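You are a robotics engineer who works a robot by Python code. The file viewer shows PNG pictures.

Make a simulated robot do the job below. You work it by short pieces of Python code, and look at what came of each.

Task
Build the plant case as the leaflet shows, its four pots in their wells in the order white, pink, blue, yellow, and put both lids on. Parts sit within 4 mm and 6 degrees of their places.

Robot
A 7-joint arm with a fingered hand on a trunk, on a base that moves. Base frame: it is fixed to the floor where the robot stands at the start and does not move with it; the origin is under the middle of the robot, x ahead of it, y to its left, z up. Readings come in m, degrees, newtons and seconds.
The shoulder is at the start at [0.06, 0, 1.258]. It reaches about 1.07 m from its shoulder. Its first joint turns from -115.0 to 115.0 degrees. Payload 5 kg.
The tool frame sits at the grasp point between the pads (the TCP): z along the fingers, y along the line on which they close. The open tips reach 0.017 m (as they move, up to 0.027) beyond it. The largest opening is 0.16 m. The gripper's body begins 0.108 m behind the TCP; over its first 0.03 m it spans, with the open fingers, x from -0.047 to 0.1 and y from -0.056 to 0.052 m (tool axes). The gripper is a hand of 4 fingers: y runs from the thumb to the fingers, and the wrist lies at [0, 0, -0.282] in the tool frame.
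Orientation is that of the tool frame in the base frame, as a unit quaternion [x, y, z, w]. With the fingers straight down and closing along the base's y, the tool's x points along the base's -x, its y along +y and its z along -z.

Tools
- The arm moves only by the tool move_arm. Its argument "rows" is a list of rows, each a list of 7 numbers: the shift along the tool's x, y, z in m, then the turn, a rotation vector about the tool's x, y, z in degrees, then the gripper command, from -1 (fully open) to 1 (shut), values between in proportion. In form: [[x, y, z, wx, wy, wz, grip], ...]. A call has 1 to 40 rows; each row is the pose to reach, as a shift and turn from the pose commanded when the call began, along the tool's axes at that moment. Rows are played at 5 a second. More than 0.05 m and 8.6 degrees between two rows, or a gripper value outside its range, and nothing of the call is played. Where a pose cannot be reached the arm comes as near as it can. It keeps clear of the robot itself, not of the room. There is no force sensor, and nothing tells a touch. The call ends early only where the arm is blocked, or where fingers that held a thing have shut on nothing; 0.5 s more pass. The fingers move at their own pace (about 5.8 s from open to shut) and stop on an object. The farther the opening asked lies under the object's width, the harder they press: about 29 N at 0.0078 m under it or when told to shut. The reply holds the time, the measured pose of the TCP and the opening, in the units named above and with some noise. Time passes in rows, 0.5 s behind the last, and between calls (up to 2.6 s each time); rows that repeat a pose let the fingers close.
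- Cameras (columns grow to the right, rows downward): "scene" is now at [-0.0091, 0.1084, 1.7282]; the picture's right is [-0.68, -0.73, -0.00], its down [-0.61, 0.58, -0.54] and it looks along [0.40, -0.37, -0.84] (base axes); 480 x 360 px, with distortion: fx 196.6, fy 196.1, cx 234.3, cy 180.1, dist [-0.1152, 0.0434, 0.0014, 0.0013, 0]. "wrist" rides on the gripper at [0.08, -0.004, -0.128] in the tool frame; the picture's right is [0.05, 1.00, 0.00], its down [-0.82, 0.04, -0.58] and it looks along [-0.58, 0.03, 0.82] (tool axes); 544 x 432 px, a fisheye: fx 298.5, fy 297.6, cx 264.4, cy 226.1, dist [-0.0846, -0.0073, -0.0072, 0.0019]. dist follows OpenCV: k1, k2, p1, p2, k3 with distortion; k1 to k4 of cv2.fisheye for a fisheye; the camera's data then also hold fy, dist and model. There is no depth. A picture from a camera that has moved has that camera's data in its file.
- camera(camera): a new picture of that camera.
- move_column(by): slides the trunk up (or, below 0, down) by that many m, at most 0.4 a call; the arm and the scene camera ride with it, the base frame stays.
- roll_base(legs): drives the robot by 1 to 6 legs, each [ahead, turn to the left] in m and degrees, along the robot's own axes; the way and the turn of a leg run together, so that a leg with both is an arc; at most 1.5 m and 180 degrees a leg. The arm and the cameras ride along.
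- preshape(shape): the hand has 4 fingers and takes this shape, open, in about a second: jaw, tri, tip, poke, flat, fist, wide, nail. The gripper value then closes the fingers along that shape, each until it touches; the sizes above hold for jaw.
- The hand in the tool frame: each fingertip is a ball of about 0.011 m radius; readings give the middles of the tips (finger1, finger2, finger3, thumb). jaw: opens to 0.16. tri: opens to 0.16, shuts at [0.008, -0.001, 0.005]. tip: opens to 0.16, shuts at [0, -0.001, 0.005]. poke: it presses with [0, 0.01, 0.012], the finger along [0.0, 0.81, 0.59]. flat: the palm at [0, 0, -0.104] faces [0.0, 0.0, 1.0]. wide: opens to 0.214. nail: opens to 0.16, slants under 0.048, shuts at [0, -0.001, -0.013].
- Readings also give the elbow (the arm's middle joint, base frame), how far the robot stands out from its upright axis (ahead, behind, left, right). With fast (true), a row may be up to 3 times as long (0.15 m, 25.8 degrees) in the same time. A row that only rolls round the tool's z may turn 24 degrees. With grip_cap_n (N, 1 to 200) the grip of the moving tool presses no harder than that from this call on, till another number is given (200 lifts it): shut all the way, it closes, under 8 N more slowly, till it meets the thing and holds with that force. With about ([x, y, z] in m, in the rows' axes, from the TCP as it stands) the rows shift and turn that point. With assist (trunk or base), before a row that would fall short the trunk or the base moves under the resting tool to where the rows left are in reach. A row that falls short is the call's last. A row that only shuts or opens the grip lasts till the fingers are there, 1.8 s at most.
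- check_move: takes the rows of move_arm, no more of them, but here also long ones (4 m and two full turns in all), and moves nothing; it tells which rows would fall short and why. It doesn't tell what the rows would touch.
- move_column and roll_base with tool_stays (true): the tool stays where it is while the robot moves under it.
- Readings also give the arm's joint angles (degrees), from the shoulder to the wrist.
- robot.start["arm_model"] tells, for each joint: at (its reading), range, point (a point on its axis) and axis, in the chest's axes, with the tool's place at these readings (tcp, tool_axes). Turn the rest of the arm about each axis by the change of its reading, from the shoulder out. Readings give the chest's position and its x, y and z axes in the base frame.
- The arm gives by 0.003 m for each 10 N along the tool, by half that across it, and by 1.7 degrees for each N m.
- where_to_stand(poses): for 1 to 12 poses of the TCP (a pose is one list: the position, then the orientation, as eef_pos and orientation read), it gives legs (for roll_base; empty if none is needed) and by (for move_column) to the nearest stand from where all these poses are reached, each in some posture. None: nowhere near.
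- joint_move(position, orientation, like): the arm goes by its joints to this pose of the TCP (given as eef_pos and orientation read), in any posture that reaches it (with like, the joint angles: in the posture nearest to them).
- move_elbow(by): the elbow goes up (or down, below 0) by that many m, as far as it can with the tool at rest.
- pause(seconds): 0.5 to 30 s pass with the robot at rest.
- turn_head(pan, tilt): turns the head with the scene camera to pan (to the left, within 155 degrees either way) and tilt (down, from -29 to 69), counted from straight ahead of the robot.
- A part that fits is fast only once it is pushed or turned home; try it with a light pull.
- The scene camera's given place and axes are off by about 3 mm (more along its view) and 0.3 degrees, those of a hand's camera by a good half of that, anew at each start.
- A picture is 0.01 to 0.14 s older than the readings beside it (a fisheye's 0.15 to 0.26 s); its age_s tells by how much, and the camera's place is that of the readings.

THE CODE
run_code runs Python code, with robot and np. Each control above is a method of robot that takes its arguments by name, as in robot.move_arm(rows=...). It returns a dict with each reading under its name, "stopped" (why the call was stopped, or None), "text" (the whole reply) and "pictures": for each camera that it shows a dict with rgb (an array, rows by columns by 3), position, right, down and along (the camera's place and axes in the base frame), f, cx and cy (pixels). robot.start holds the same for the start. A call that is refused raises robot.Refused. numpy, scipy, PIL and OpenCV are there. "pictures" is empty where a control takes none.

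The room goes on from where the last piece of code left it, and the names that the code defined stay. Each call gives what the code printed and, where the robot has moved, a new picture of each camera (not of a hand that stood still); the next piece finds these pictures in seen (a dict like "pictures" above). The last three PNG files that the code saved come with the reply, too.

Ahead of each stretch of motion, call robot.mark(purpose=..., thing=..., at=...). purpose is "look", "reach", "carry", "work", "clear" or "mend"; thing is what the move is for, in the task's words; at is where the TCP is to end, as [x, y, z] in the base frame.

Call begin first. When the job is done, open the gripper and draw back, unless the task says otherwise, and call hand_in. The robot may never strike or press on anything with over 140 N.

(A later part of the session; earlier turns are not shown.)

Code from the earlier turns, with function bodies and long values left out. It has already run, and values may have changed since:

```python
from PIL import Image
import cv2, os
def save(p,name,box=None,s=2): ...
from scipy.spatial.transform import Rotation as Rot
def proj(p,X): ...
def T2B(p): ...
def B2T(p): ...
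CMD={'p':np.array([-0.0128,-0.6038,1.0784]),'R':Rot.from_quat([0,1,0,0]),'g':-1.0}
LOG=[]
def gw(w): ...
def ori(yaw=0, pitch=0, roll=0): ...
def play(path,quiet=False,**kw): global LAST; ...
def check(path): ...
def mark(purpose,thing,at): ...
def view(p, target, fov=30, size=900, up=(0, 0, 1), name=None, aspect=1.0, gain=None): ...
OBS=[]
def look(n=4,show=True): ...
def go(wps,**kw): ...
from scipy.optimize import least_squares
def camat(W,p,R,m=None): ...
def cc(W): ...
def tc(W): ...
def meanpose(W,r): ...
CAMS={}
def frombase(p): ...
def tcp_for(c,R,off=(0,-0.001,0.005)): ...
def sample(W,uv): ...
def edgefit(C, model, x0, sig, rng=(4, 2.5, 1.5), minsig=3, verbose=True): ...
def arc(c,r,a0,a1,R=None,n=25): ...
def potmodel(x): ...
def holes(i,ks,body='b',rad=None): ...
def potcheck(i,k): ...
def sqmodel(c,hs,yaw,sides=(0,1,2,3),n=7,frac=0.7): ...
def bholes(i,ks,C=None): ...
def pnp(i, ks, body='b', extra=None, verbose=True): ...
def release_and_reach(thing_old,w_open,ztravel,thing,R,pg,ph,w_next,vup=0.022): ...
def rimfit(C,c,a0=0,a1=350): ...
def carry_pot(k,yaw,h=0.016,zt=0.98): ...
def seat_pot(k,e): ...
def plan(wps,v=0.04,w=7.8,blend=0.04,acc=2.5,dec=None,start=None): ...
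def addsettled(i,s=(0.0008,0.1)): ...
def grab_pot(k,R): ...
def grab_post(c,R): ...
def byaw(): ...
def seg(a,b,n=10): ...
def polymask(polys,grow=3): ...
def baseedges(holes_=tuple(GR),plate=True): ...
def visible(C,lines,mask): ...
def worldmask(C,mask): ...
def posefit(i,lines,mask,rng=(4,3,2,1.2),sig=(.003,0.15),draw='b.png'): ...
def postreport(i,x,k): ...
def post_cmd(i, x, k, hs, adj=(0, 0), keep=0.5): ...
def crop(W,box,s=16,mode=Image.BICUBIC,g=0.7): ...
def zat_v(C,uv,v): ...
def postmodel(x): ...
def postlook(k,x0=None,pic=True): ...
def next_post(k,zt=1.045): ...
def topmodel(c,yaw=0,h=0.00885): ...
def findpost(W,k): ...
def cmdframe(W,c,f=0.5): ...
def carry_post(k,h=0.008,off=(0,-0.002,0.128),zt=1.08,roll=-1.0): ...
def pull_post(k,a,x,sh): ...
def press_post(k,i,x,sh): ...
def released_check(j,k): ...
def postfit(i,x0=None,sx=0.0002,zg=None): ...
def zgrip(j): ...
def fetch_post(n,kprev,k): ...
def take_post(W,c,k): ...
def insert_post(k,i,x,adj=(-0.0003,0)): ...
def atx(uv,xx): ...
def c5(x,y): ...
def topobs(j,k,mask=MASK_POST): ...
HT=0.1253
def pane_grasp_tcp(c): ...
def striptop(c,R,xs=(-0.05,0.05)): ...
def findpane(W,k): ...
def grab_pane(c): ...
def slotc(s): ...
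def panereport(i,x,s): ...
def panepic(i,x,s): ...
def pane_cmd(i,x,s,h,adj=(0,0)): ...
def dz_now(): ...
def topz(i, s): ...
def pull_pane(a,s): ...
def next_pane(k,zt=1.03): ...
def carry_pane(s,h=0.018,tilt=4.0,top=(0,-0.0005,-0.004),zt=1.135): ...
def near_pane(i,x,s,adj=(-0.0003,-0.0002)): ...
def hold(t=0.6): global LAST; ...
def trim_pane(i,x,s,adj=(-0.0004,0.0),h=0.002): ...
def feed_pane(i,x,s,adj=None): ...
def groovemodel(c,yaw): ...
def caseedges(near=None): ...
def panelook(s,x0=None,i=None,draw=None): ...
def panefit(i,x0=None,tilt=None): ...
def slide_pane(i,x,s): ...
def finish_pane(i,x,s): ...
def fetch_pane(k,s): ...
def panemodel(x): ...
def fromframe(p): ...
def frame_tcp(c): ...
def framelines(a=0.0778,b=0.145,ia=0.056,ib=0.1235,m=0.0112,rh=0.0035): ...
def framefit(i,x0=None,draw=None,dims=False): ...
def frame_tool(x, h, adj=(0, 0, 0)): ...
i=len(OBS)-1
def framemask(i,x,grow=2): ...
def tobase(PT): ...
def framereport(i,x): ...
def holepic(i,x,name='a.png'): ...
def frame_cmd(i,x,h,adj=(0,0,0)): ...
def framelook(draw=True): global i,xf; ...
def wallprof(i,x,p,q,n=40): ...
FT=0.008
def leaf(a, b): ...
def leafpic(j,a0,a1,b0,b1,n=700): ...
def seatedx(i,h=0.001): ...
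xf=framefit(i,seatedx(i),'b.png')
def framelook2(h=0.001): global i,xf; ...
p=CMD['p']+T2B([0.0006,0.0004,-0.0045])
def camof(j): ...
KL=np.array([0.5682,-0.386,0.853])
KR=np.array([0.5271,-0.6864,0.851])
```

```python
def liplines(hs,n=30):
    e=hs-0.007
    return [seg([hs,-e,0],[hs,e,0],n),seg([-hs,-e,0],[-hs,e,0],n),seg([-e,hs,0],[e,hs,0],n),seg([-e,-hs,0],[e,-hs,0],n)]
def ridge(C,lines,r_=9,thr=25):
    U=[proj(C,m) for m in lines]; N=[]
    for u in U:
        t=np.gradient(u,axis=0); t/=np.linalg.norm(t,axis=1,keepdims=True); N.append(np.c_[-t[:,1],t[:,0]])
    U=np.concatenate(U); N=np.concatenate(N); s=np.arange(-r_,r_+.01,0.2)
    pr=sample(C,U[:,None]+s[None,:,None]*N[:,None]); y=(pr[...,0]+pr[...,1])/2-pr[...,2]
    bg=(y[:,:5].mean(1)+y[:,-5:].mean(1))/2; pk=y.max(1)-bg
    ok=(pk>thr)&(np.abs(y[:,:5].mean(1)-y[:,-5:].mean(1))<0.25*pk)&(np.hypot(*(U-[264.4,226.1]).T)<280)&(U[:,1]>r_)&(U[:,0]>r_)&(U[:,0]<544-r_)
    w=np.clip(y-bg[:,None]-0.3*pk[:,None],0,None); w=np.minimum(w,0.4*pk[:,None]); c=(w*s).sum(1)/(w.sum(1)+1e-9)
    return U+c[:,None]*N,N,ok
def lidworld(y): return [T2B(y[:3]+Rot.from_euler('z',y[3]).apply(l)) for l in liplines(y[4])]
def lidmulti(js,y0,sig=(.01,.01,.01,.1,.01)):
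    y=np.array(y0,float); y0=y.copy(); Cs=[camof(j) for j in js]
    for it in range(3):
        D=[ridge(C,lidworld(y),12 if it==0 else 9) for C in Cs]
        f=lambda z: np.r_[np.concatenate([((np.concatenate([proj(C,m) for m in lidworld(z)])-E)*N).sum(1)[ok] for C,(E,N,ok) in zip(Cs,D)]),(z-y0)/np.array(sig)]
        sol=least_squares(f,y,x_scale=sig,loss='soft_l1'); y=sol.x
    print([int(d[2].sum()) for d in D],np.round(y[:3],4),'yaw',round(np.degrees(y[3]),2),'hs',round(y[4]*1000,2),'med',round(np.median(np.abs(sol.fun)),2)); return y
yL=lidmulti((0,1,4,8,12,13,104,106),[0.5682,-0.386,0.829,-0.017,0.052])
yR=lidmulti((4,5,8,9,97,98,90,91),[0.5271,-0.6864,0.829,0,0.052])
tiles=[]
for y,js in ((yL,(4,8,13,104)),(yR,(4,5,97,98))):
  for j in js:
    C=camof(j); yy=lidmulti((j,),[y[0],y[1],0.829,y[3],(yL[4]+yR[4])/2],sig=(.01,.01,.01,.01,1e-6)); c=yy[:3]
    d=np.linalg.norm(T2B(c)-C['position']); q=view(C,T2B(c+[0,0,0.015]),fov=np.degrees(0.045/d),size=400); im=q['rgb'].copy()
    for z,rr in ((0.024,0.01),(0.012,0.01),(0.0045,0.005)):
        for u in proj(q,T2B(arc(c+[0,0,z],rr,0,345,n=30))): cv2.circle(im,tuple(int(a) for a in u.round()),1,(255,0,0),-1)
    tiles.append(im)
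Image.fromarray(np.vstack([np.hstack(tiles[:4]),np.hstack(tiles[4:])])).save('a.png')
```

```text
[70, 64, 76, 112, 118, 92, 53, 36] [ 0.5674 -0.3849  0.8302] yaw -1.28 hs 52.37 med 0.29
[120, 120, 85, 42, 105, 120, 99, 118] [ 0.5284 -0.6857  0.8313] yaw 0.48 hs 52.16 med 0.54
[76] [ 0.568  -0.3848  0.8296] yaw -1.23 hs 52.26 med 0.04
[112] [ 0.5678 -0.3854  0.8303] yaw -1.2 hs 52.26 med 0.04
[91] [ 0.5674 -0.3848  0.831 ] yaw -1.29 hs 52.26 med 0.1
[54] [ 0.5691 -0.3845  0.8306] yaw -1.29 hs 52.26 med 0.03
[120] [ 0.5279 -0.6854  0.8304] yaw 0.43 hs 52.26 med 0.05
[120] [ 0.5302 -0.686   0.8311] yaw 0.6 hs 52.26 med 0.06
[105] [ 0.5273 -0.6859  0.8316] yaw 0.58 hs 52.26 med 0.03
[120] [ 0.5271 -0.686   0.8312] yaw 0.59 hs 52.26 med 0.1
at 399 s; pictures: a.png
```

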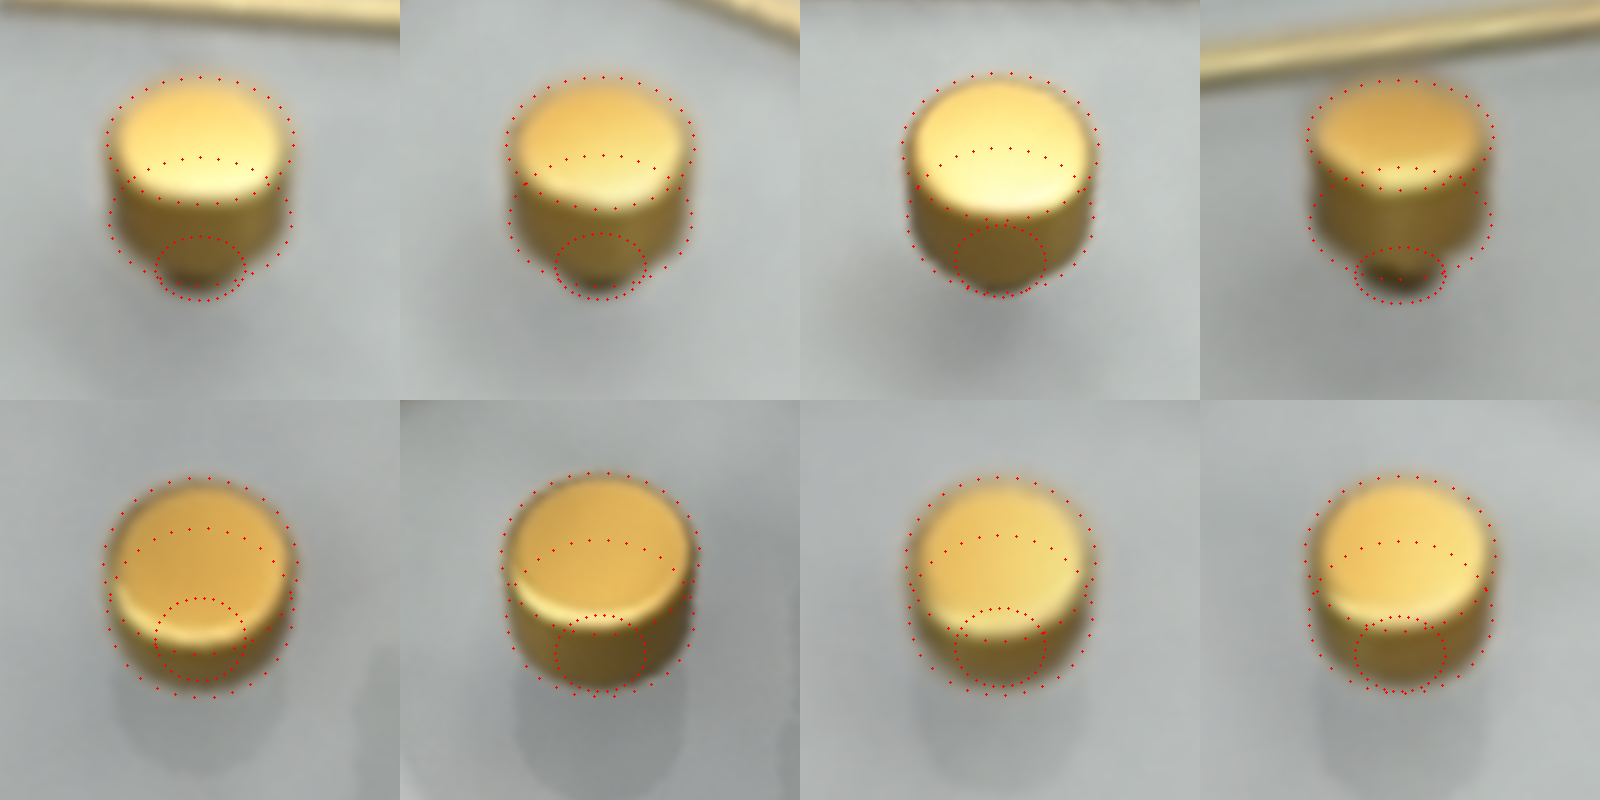

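```python
HS=0.0522; GZ=0.019
FRAME_OFF=np.array([-0.00035,-0.0003,0.001]); FRAME_YAW=0.17
pu=CMD['p']+T2B([0,-0.0,0.045])
mark('clear','top frame',pu+T2B([0,-0.02,0.02]))
r=go([(pu,None,None,0.015),(pu+T2B([0,-0.02,0.02]),None,None,0.02)],blend=0.012,dec=[0.6,0.2],acc=2,quiet=True)
def lid_grasp(y,h=0):
    R=ori(180+np.degrees(y[3]),0,-3); return tcp_for(y[:3]+[0,0,GZ+h],R,off=(0,-0.0005,0.005)),R
pg,Rg=lid_grasp(yL)
mark('reach','lid',pg)
LAST=robot.preshape(shape='tip'); LOG.append(LAST); CMD['g']=-1.0
ph,_=lid_grasp(yL,0.035)
r=go([(T2B([0.572,-0.375,1.05]),Rg,gw(0.085),0.033),(ph,None,gw(0.038),0.025)],blend=0.075,dec=[0.7,0.45,0.25,0.1,0.02],acc=2.5)
W=look(); i=len(OBS)-1
save(W,'a.png',None,2.5)
```

```text
t 406.4 stopped None | eef T [ 0.5672 -0.3845  0.8899] gap 0.0377 | q [16.3, 38.2, 17.6, 130.3, -53.7, 21.7, 132.1]
#117 minus cmd: eef [-0.2  0.7  0.6] [-0.13 -0.11  0.12] FK [-1.1 -1.3  1.4] [-0.13 -0.11  0.07] cam [-0.1 -0.6  2.3] [-0.02 -0.12  0.04]
   tips [[0.03, 0.1238, -0.0157], [0.0005, 0.029, 0.0054], [-0.03, 0.1235, -0.0128], [-0.0004, -0.032, 0.0036]]
at 406 s; pictures: scene, wrist, a.png
```

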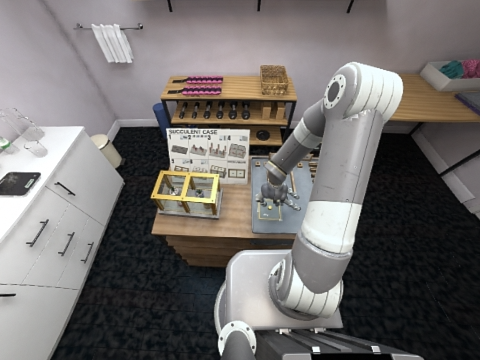

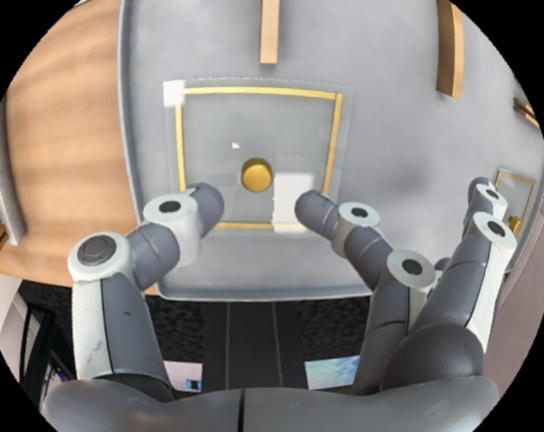

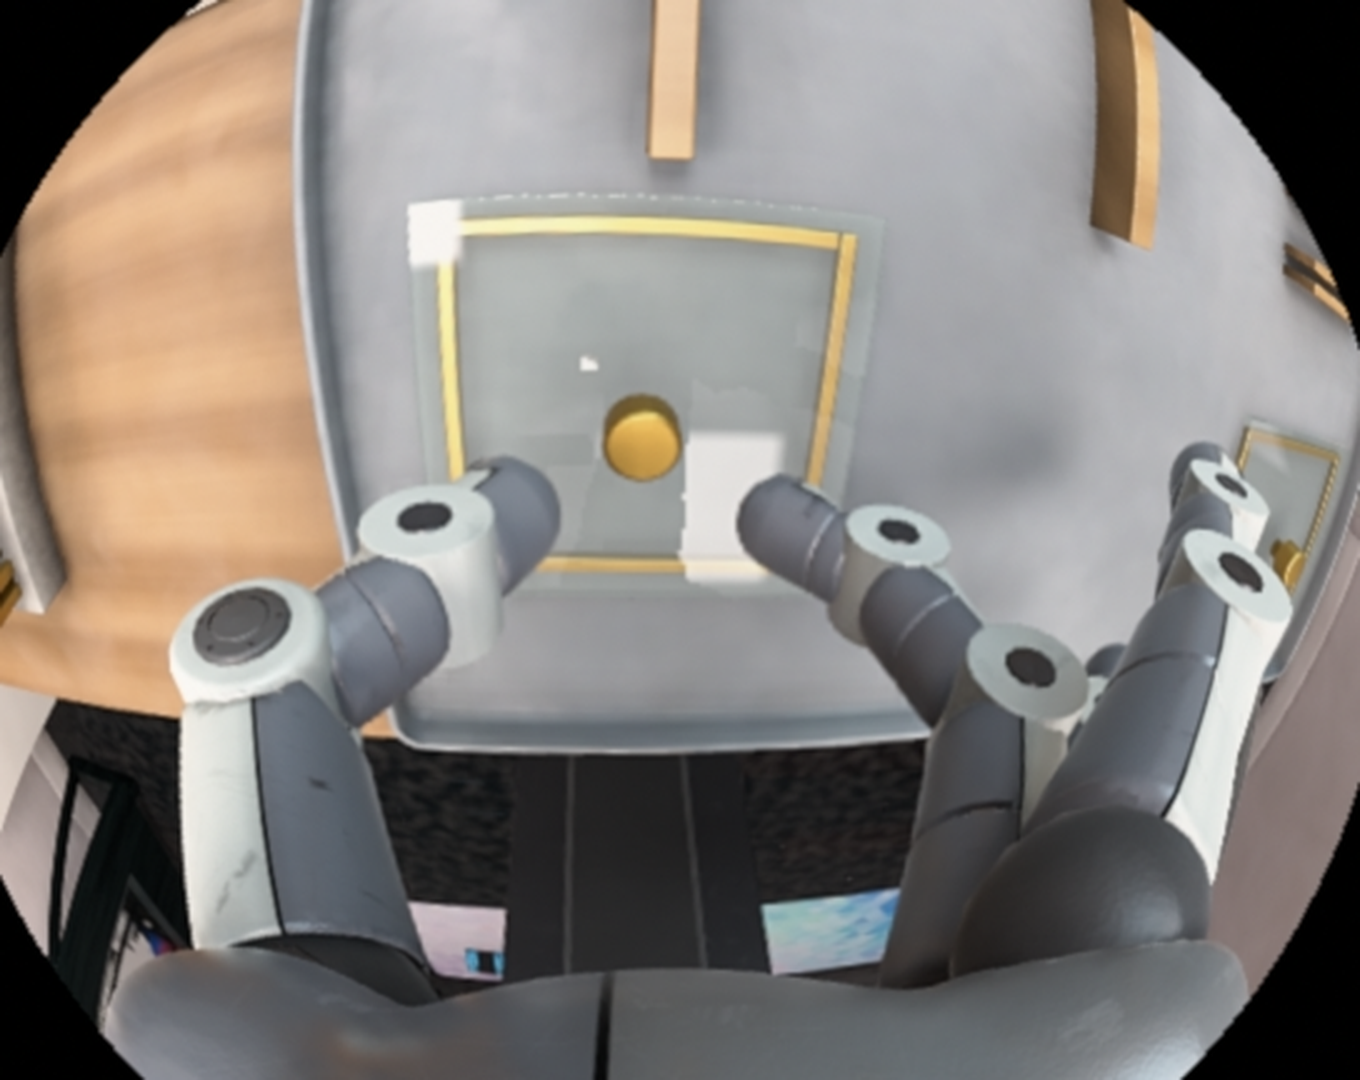

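```python
def findlid(i,y0,draw='a.png'):
    W=OBS[i]; p,R=meanpose(W,W['r']); CAMS[i]=camat(W,W['cmd'][0],R)   # position as commanded, attitude as read
    y=lidmulti((i,),[y0[0],y0[1],y0[2],y0[3],HS],sig=(.01,.01,.01,.02,1e-6)); C=camof(i); del CAMS[i]
    q=view(C,T2B(y[:3]+[0,0,0.005]),fov=42,size=900,up=T2B([1,0,0])); im=q['rgb'].copy()
    for l in lidworld(y)+[T2B(arc(y[:3]+[0,0,z],0.01,0,345,n=30)) for z in (0.024,0.012)]:
        for u in proj(q,l): cv2.circle(im,tuple(int(a) for a in u.round()),1,(255,0,0),-1)
    Image.fromarray(im).save(draw); return y
y1=findlid(i,yL)
```

```text
[95] [ 0.569  -0.3839  0.8297] yaw -1.21 hs 52.2 med 0.06
at 406 s; pictures: a.png
```

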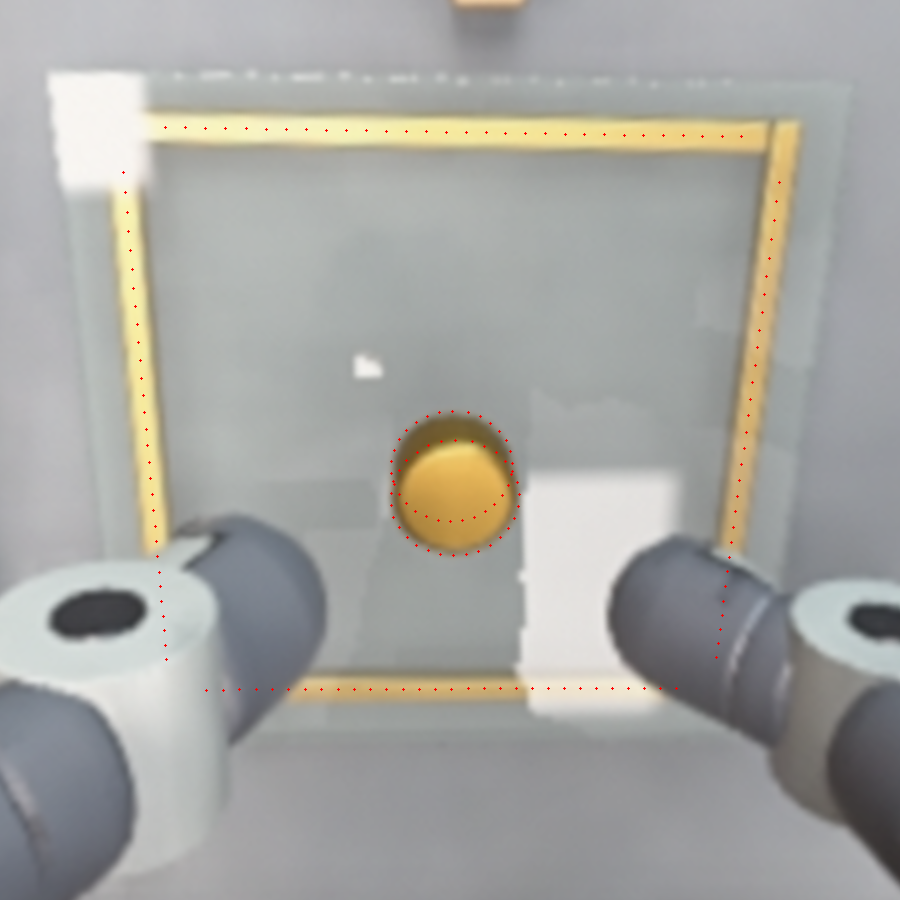

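```python
def lidfit(i,x0,draw=None,r_=9,mask=None):
    # lip centre in the tool frame; lid z points down
    W=OBS[i]; Ct=tc(W); x0=np.array(x0,float); x=x0.copy(); sig=np.array([.005,.005,.005,.05,.05,.05])
    model=lambda y:[y[:3]+Rot.from_rotvec(y[3:]).apply(l) for l in liplines(HS,40)]
    for it in range(4):
        E,N,ok=ridge(Ct,model(x),r_+3 if it==0 else r_)
        if mask is not None:
            uv=np.clip(E.round().astype(int),0,[543,431]); ok&=mask[uv[:,1],uv[:,0]]==0
        f=lambda z: np.r_[((np.concatenate([proj(Ct,m) for m in model(z)])-E)*N).sum(1)[ok]/0.4,(z-x0)/sig]
        sol=least_squares(f,x,x_scale=sig,loss='soft_l1' if it<2 else 'cauchy'); x=sol.x
    print('lid in tool',np.round(x[:3]*1000,2),np.round(np.degrees(x[3:]),2),'n',ok.reshape(4,-1).sum(1),'med',round(np.median(np.abs(sol.fun))*0.4,2))
    if draw:
        im=cv2.resize(W['rgb'],None,fx=4,fy=4,interpolation=cv2.INTER_CUBIC); Rx=Rot.from_rotvec(x[3:])
        for l in [np.concatenate(model(x))[ok]]+[x[:3]+Rx.apply(arc(np.array([0,0,-z]),0.01,0,345,n=30)) for z in (0.024,0.012)]:
            for u in proj(Ct,l): cv2.circle(im,tuple(int(a) for a in ((u+.5)*4-.5).round()),1,(255,0,0),-1)
        Image.fromarray(im[120:1300,350:1800]).save(draw)
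    return x
def grab_lid(y):
    global i
    pg,Rg=lid_grasp(y); mark('reach','lid',pg)
    path=plan([(pg,None,None)],v=0.012,dec=[0.7,0.4,0.15,0.03]); ch=check(path); assert ch.startswith('every'),ch
    path.append((pg,path[-1][1],gw(0.0135))); play(path); look(); i=len(OBS)-1
    R=CMD['R']; x0=np.r_[R.inv().apply(T2B(y[:3])-pg),(R.inv()*ori(180+np.degrees(y[3]))).as_rotvec()]
    print('expected',np.round(x0[:3]*1000,1),np.round(np.degrees(x0[3:]),2))
    return lidfit(i,x0,'a.png')
xl=grab_lid(y1)
```

```text
t 408.9 stopped None | eef T [ 0.5693 -0.3842  0.8538] gap 0.0196 | q [11.3, 43.6, 12.4, 128.3, -57.7, 16.8, 139.2]
#118 minus cmd: eef [ 0.3 -0.1  0.1] [-0.13 -0.11  0.12] FK [-1.3 -0.1 -0.6] [-0.14 -0.03  0.2 ] cam [ 0.5  0.9 -0.3] [-0.08 -0.18  0.11]
   tips [[0.0299, 0.1104, -0.0043], [0.0005, 0.017, 0.0053], [-0.0296, 0.11, -0.002], [0.0001, -0.0199, 0.0037]]
expected [-0.  -1.5 24. ] [ 3.    0.   -0.07]
lid in tool [-1.38 -1.74 21.68] [ 3.38 -0.09 -0.  ] n [40 32 22 22] med 0.04
at 409 s; pictures: scene, wrist, a.png
```

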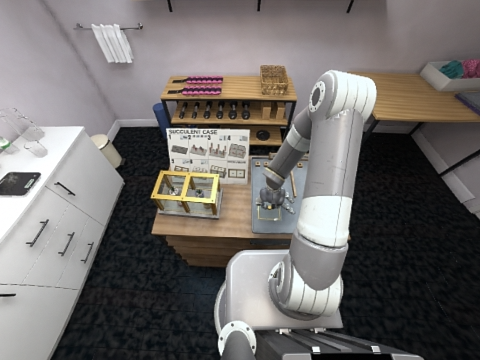

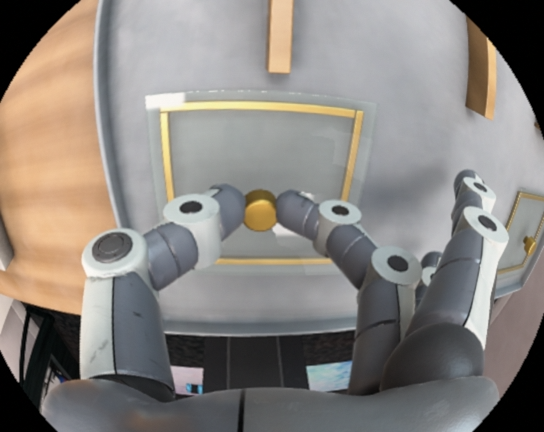

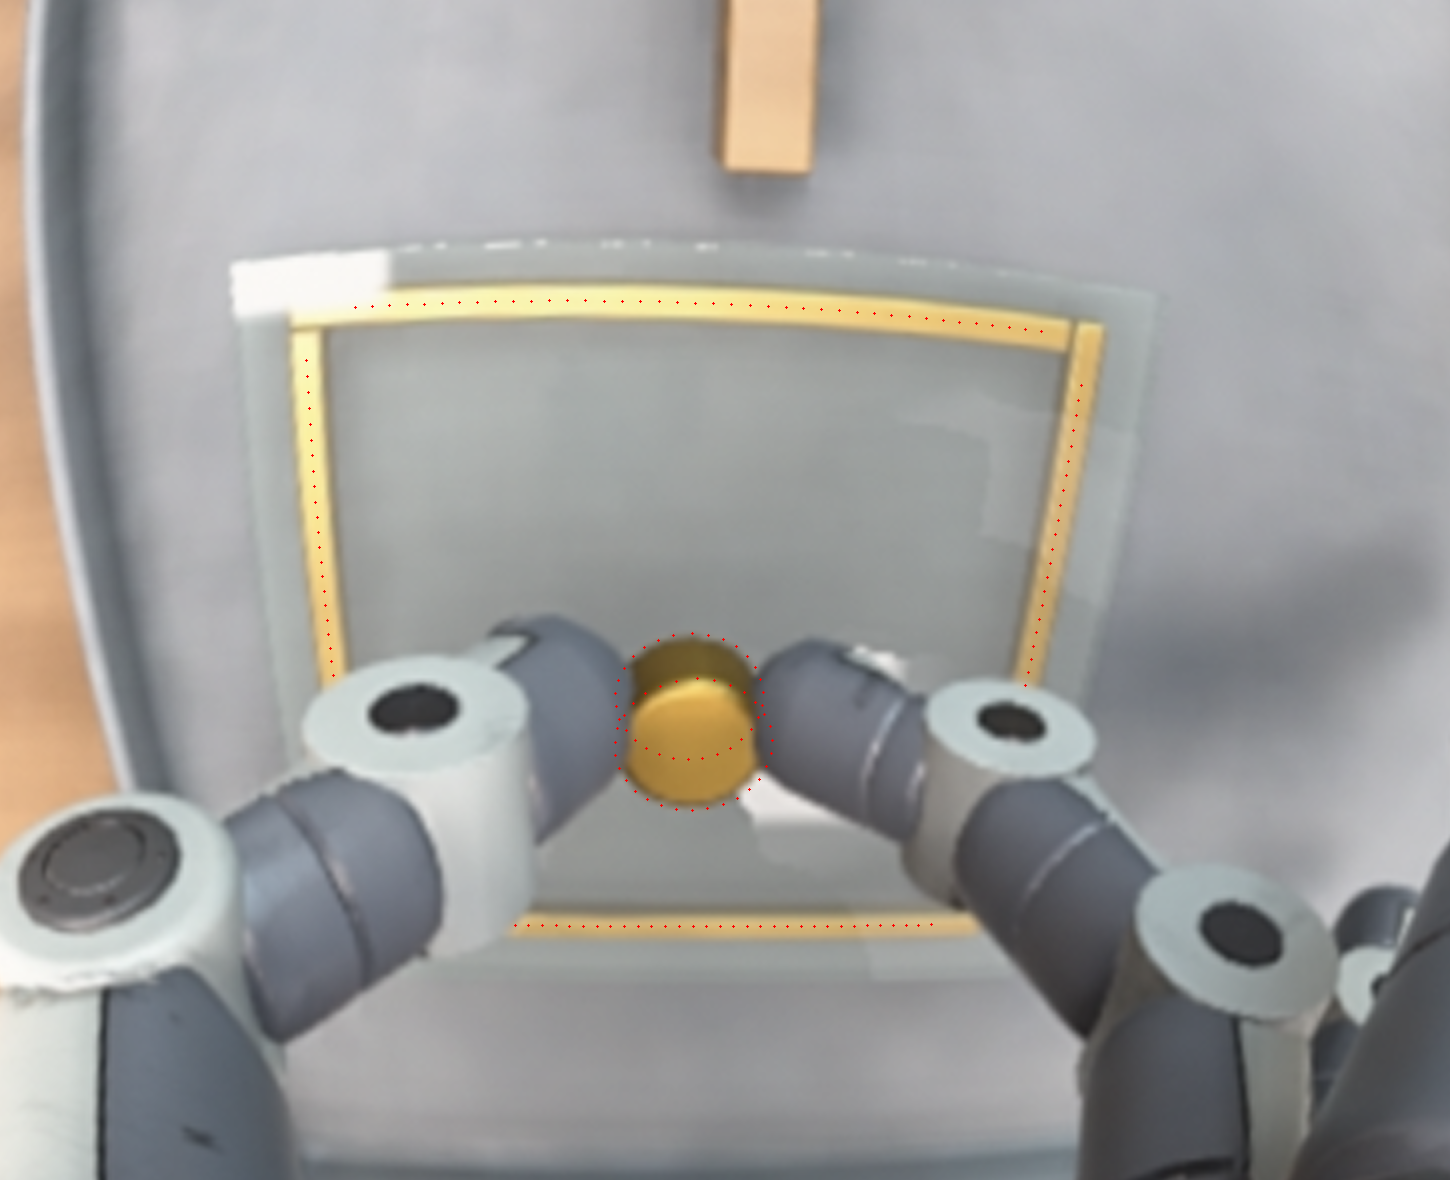

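```python
def lid_place(side): # centre of the opening at the frame's top
    return frombase(FRAME_OFF+Rot.from_euler('z',FRAME_YAW,degrees=True).apply([0,side*0.06735,HT+FT]))
def lid_tool(x,side,h):
    # lip centre h over the frame's top
    Rt=ori(180+byaw()+FRAME_YAW)*Rot.from_rotvec(x[3:6]).inv()
    return T2B(lid_place(side)+[0,0,h])-Rt.apply(x[:3]),Rt
def carry_lid(x,side,via):
    global i
    ph,Rh=lid_tool(x,side,0.030); mark('carry','lid',lid_tool(x,side,-0.002)[0]); p0=CMD['p'].copy()
    go([(p0+[0,0,0.015],None,None,0.007),(T2B(via),None,None,0.03),(ph+T2B([0,-0.008,0.022]),Rh,None,0.04),(ph,None,None,0.015)],blend=[0.005,0.08,0.02],dec=[0.7,0.45,0.25,0.1,0.02],acc=2)
    W=look(); i=len(OBS)-1
carry_lid(xl,1,[0.575,-0.345,1.06])
xl2=lidfit(i,xl,'a.png')
```

```text
t 414.4 stopped None | eef T [0.6041 0.0836 1.0328] gap 0.0169 | q [-25.0, 50.0, 34.9, 79.6, -52.8, 74.5, 140.5]
#119 minus cmd: eef [-0.6  0.1 -2.5] [-0.22 -0.04  0.03] FK [-1.5 -0.1 -1.8] [-0.27 -0.07 -0.03] cam [-1.   1.1 -1.9] [-0.17 -0.04 -0.11]
   tips [[0.03, 0.0943, 0.0051], [0.0005, 0.017, 0.0053], [-0.0302, 0.1057, 0.0], [0.0, -0.019, 0.0034]]
lid in tool [-0.99 -1.38 22.07] [4.01 0.15 0.08] n [35  3  2  0] med 0.07
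at 414 s; pictures: scene, wrist, a.png
```

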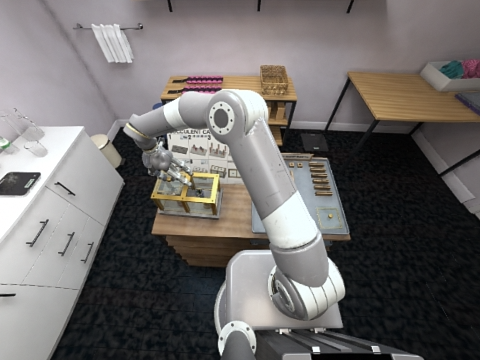

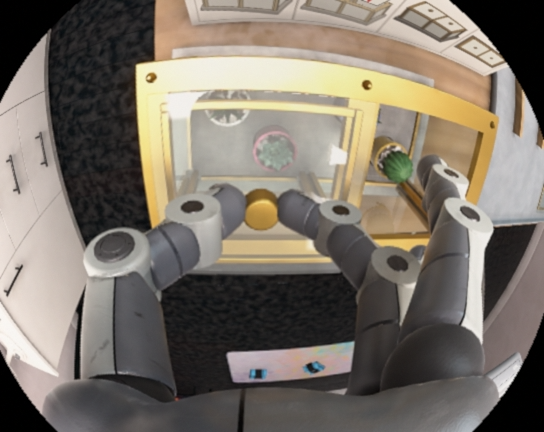

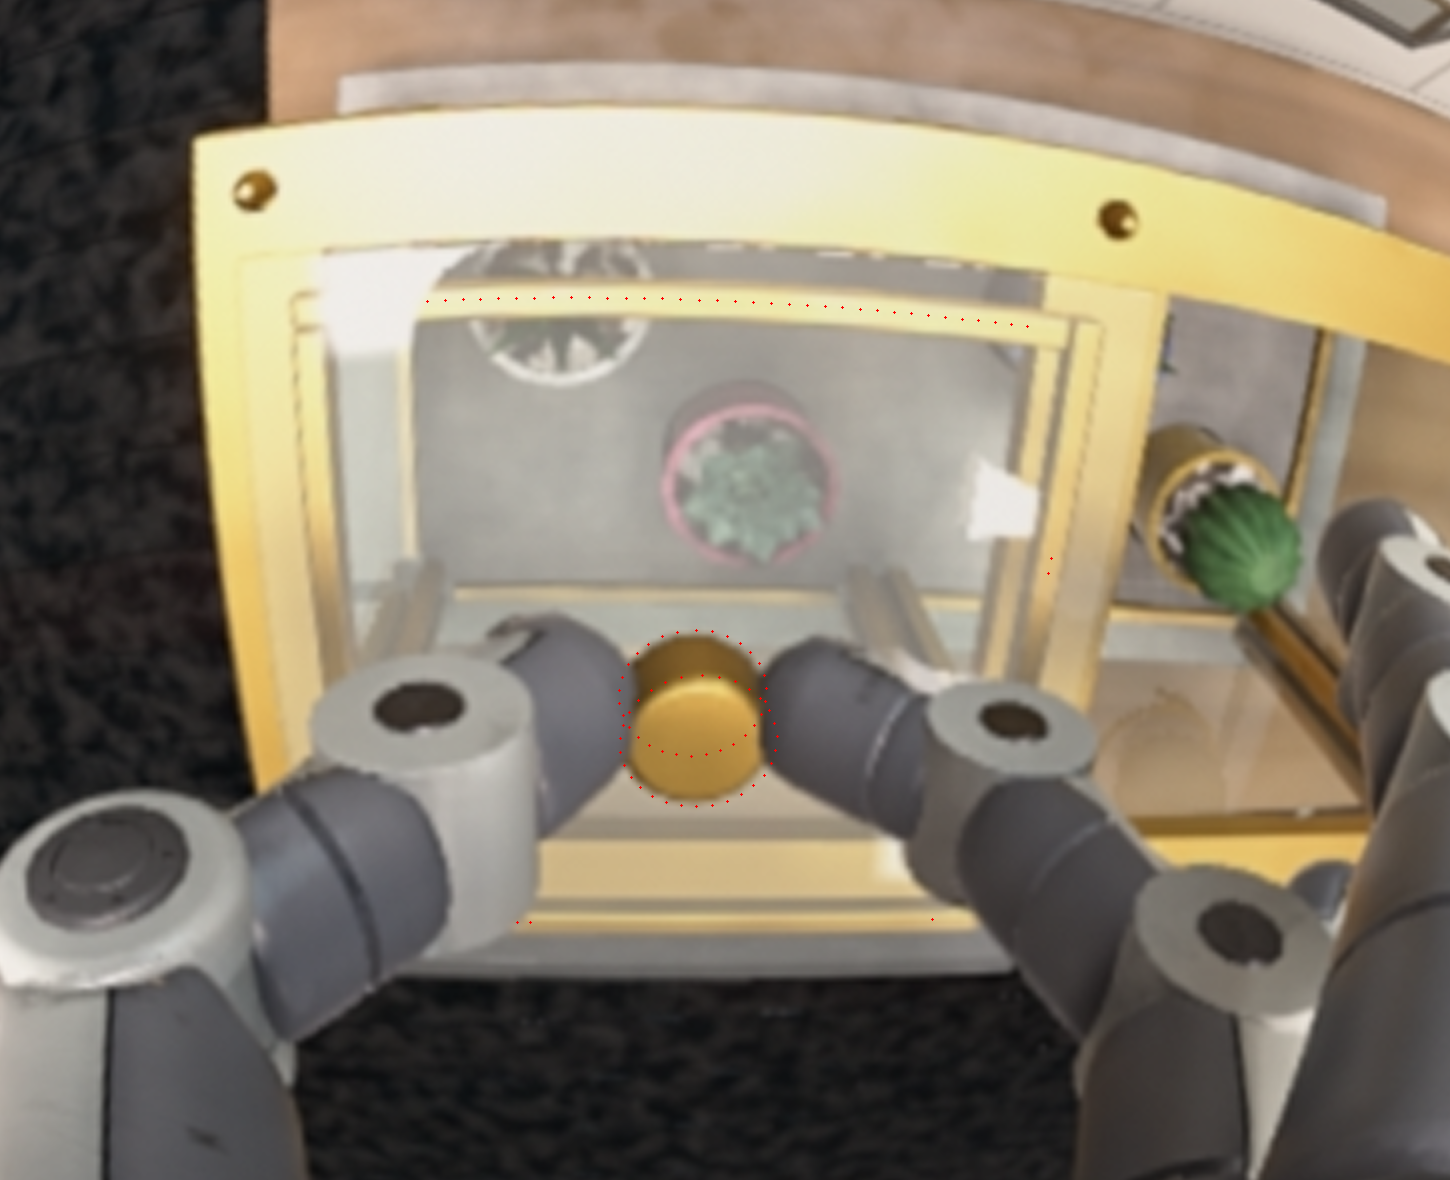

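```python
def frameworld():
    R=ori(180+byaw()+FRAME_YAW); c=T2B(frombase(FRAME_OFF+[0,0,HT+FT])); return [c+R.apply(l) for l in framelines()[:12]]
HAND_LID=[[(75,432),(80,245),(100,228),(140,228),(165,200),(215,182),(245,186),(300,186),(360,200),(385,245),(425,255),(440,240),(415,160),(440,150),(495,200),(500,432)]]
def lidmask(i,x):
    Ct=tc(OBS[i]); e=0.062; P=np.concatenate([seg([e,-e,-.004],[e,e,-.004],20),seg([e,e,-.004],[-e,e,-.004],20),seg([-e,e,-.004],[-e,-e,-.004],20),seg([-e,-e,-.004],[e,-e,-.004],20)])
    return polymask(HAND_LID+[proj(Ct,x[:3]+Rot.from_rotvec(x[3:]).apply(P)).round()])
def lidreport(i,x,side):
    pt,Rt=OBS[i]['true']; Rf=ori(180+byaw()+FRAME_YAW)
    d=Rot.from_euler('z',-byaw(),degrees=True).apply(B2T(pt+Rt.apply(x[:3]))-lid_place(side)); e=B2T((Rt*Rot.from_rotvec(x[3:])*Rf.inv()).as_rotvec(degrees=True))
    print('lip centre minus opening',np.round(d*1000,2),'rot',np.round(e,2)); return d,e
xl=xl2
posefit(i,frameworld(),lidmask(i,xl),sig=(.003,0.08),draw='b.png'); lidreport(i,xl,1);
```

```text
edgefit n 114 / 115 med px 0.10
true minus readings [ 0.6 -1.   0.4] [-0.    0.01 -0.18] | true minus cmd [-0.4 -0.6 -1.7] [-0.22 -0.04 -0.22]
lip centre minus opening [ 0.02 -1.09 27.94] rot [ 0.39 -0.31 -0.3 ]
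at 414 s; pictures: b.png
```

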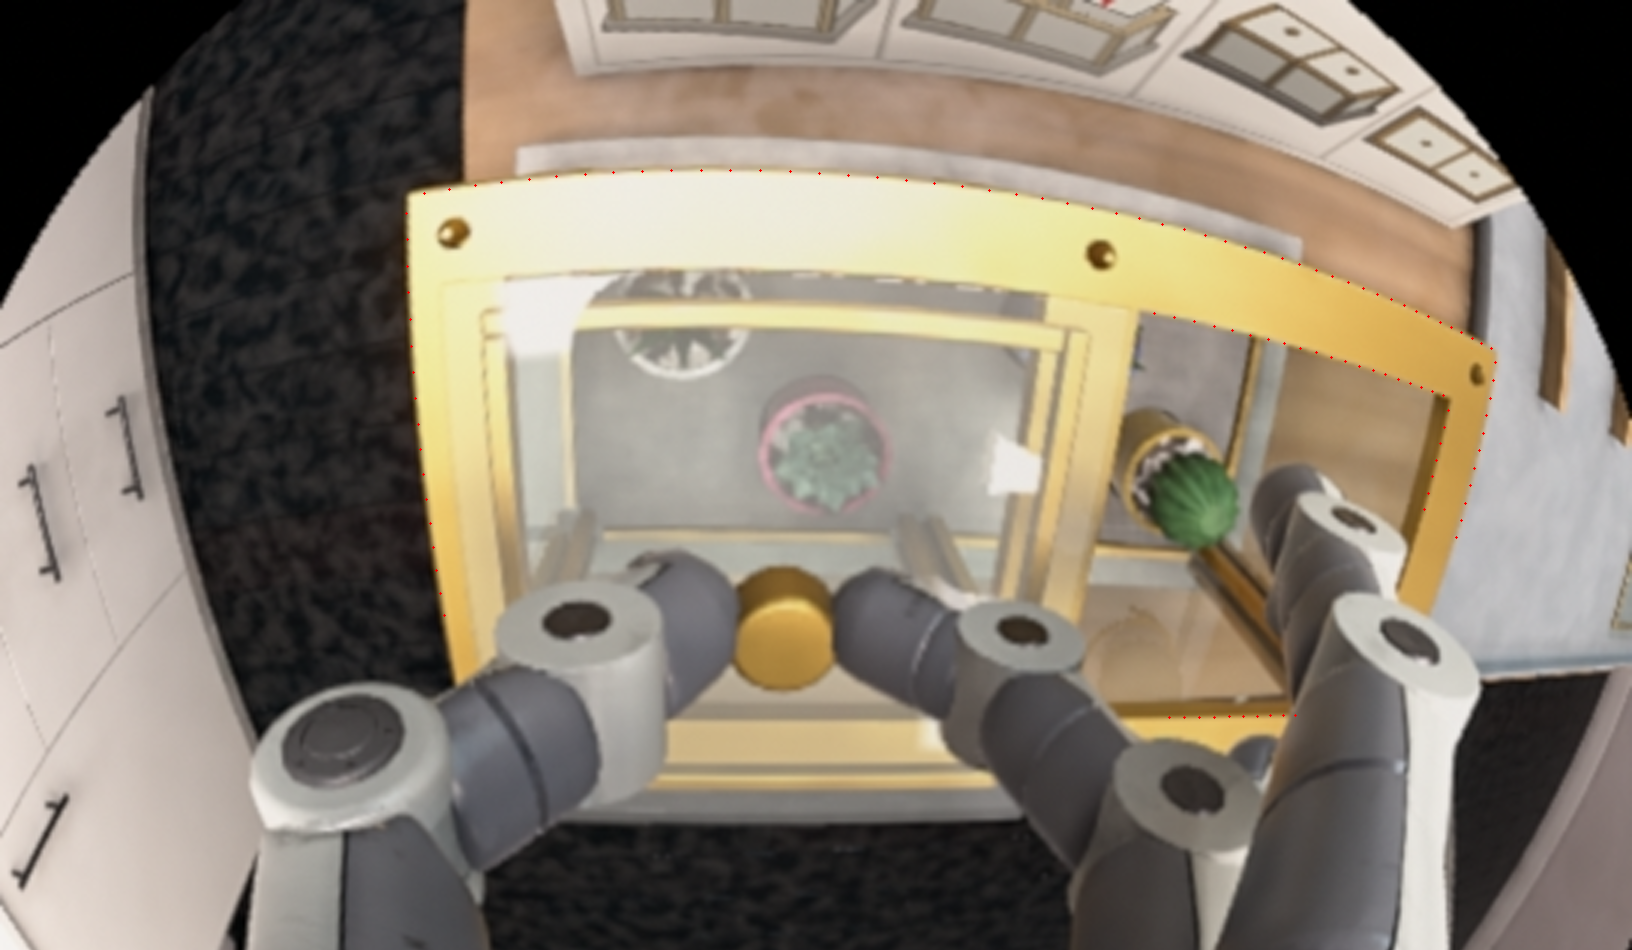

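```python
def lidlook(side,draw=True):
    global i,xl
    W=look(); i=len(OBS)-1
    posefit(i,frameworld(),lidmask(i,xl),sig=(.003,0.08),draw=None)
    xl=lidfit(i,xl,'a.png'); return lidreport(i,xl,side)
Rb=Rot.from_euler('z',byaw(),degrees=True)
d,e=lidreport(i,xl,1)
p=CMD['p']+T2B(Rb.apply([0,0.0007,0.0055-d[2]]))
r=go([(p,None,None,0.008)],dec=[0.7,0.45,0.25,0.1,0.02],acc=2)
d,e=lidlook(1)
```

```text
lip centre minus opening [ 0.02 -1.09 27.94] rot [ 0.39 -0.31 -0.3 ]
t 415.9 stopped None | eef T [0.604  0.085  1.0113] gap 0.0169 | q [-25.5, 51.9, 34.1, 79.8, -52.8, 72.1, 141.8]
#120 minus cmd: eef [-0.7  0.8 -1.5] [-0.22 -0.03  0.14] FK [-1.8 -0.1 -2.9] [-0.27  0.06  0.04] cam [-0.5  0.8 -2.5] [-0.17 -0.08  0.03]
   tips [[0.03, 0.0943, 0.0051], [0.0005, 0.017, 0.0053], [-0.0302, 0.1057, 0.0], [0.0, -0.019, 0.0034]]
edgefit n 115 / 117 med px 0.11
true minus readings [-0.   0.6  0.9] [-0.   -0.01 -0.2 ] | true minus cmd [-1.   1.1 -1.4] [-0.23 -0.03 -0.13]
lid in tool [-1.19 -1.38 22.03] [3.99 0.16 0.14] n [34  0  0  0] med 0.04
lip centre minus opening [-0.83  1.26  5.87] rot [ 0.37 -0.31 -0.27]
at 416 s; pictures: scene, wrist, a.png
```

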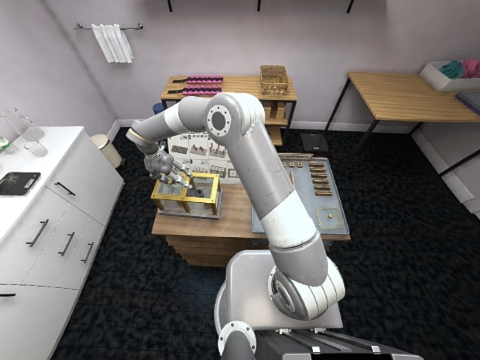

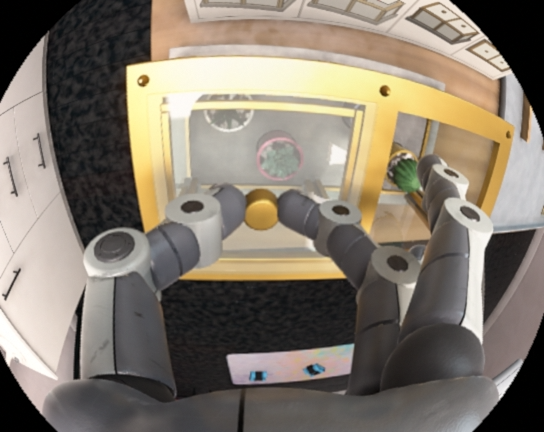

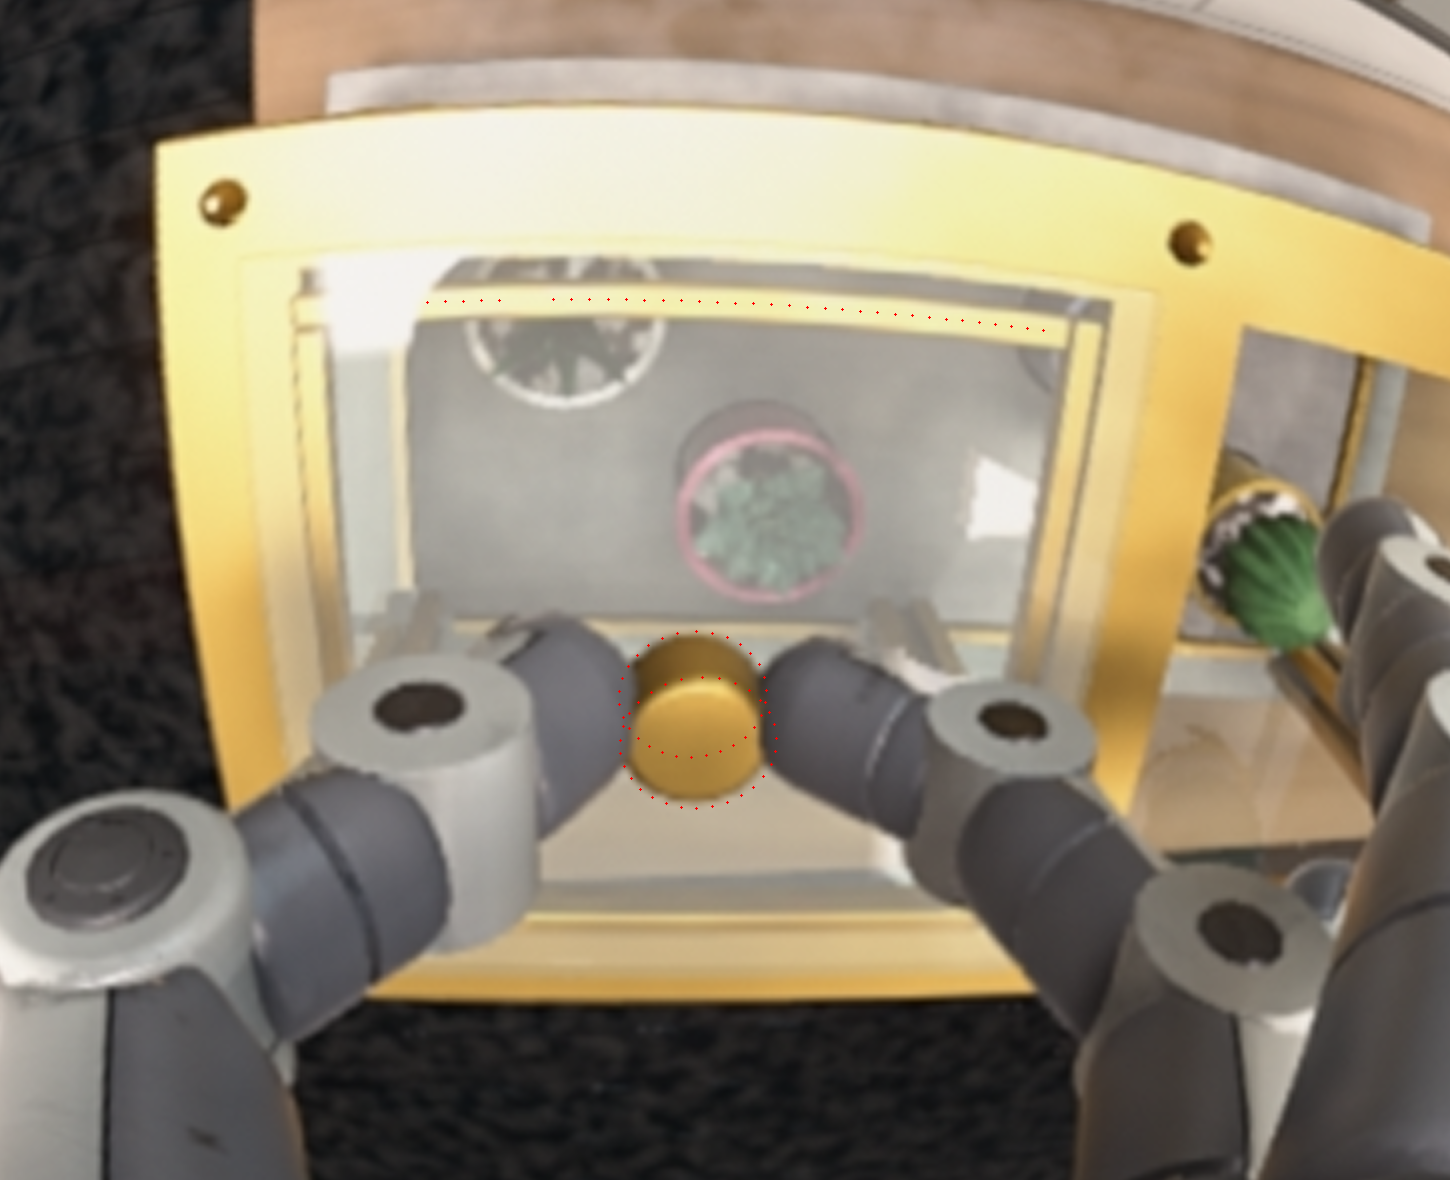

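```python
p1=CMD['p']+T2B(Rb.apply([0.0006,-0.0012,-0.0015])); p2=p1+[0,0,0.0015-d[2]-0.002-0.003]
r=go([(p1,None,None,0.0015),(p2,None,None,0.002)],blend=0.0005,dec=[0.7,0.3,0.05],acc=1.5)
d,e=lidlook(1)
```

```text
t 418.0 stopped None | eef T [0.6057 0.085  1.0054] gap 0.0174 | q [-25.5, 52.3, 33.9, 79.8, -52.7, 71.2, 142.2]
#121 minus cmd: eef [0.5 2.1 3.4] [ 0.14 -0.1  -0.08] FK [-1.   1.3  3.6] [ 0.06 -0.12 -0.07] cam [-1.4  2.8  2.5] [ 0.17 -0.1  -0.12]
   tips [[0.03, 0.0943, 0.0051], [0.0, 0.0176, 0.0054], [-0.0302, 0.1057, 0.0], [-0.0002, -0.0186, 0.0039]]
edgefit n 119 / 119 med px 0.10
true minus readings [-0.  -0.4  0.1] [-0.01 -0.   -0.08] | true minus cmd [-0.7  1.6  3.3] [ 0.11 -0.11 -0.17]
lid in tool [-1.07 -1.38 22.05] [ 4.14  0.18 -0.61] n [3 0 0 0] med 0.02
lip centre minus opening [ 0.21  0.76 -0.36] rot [ 0.85 -0.4   0.44]
at 418 s; pictures: scene, wrist, a.png
```

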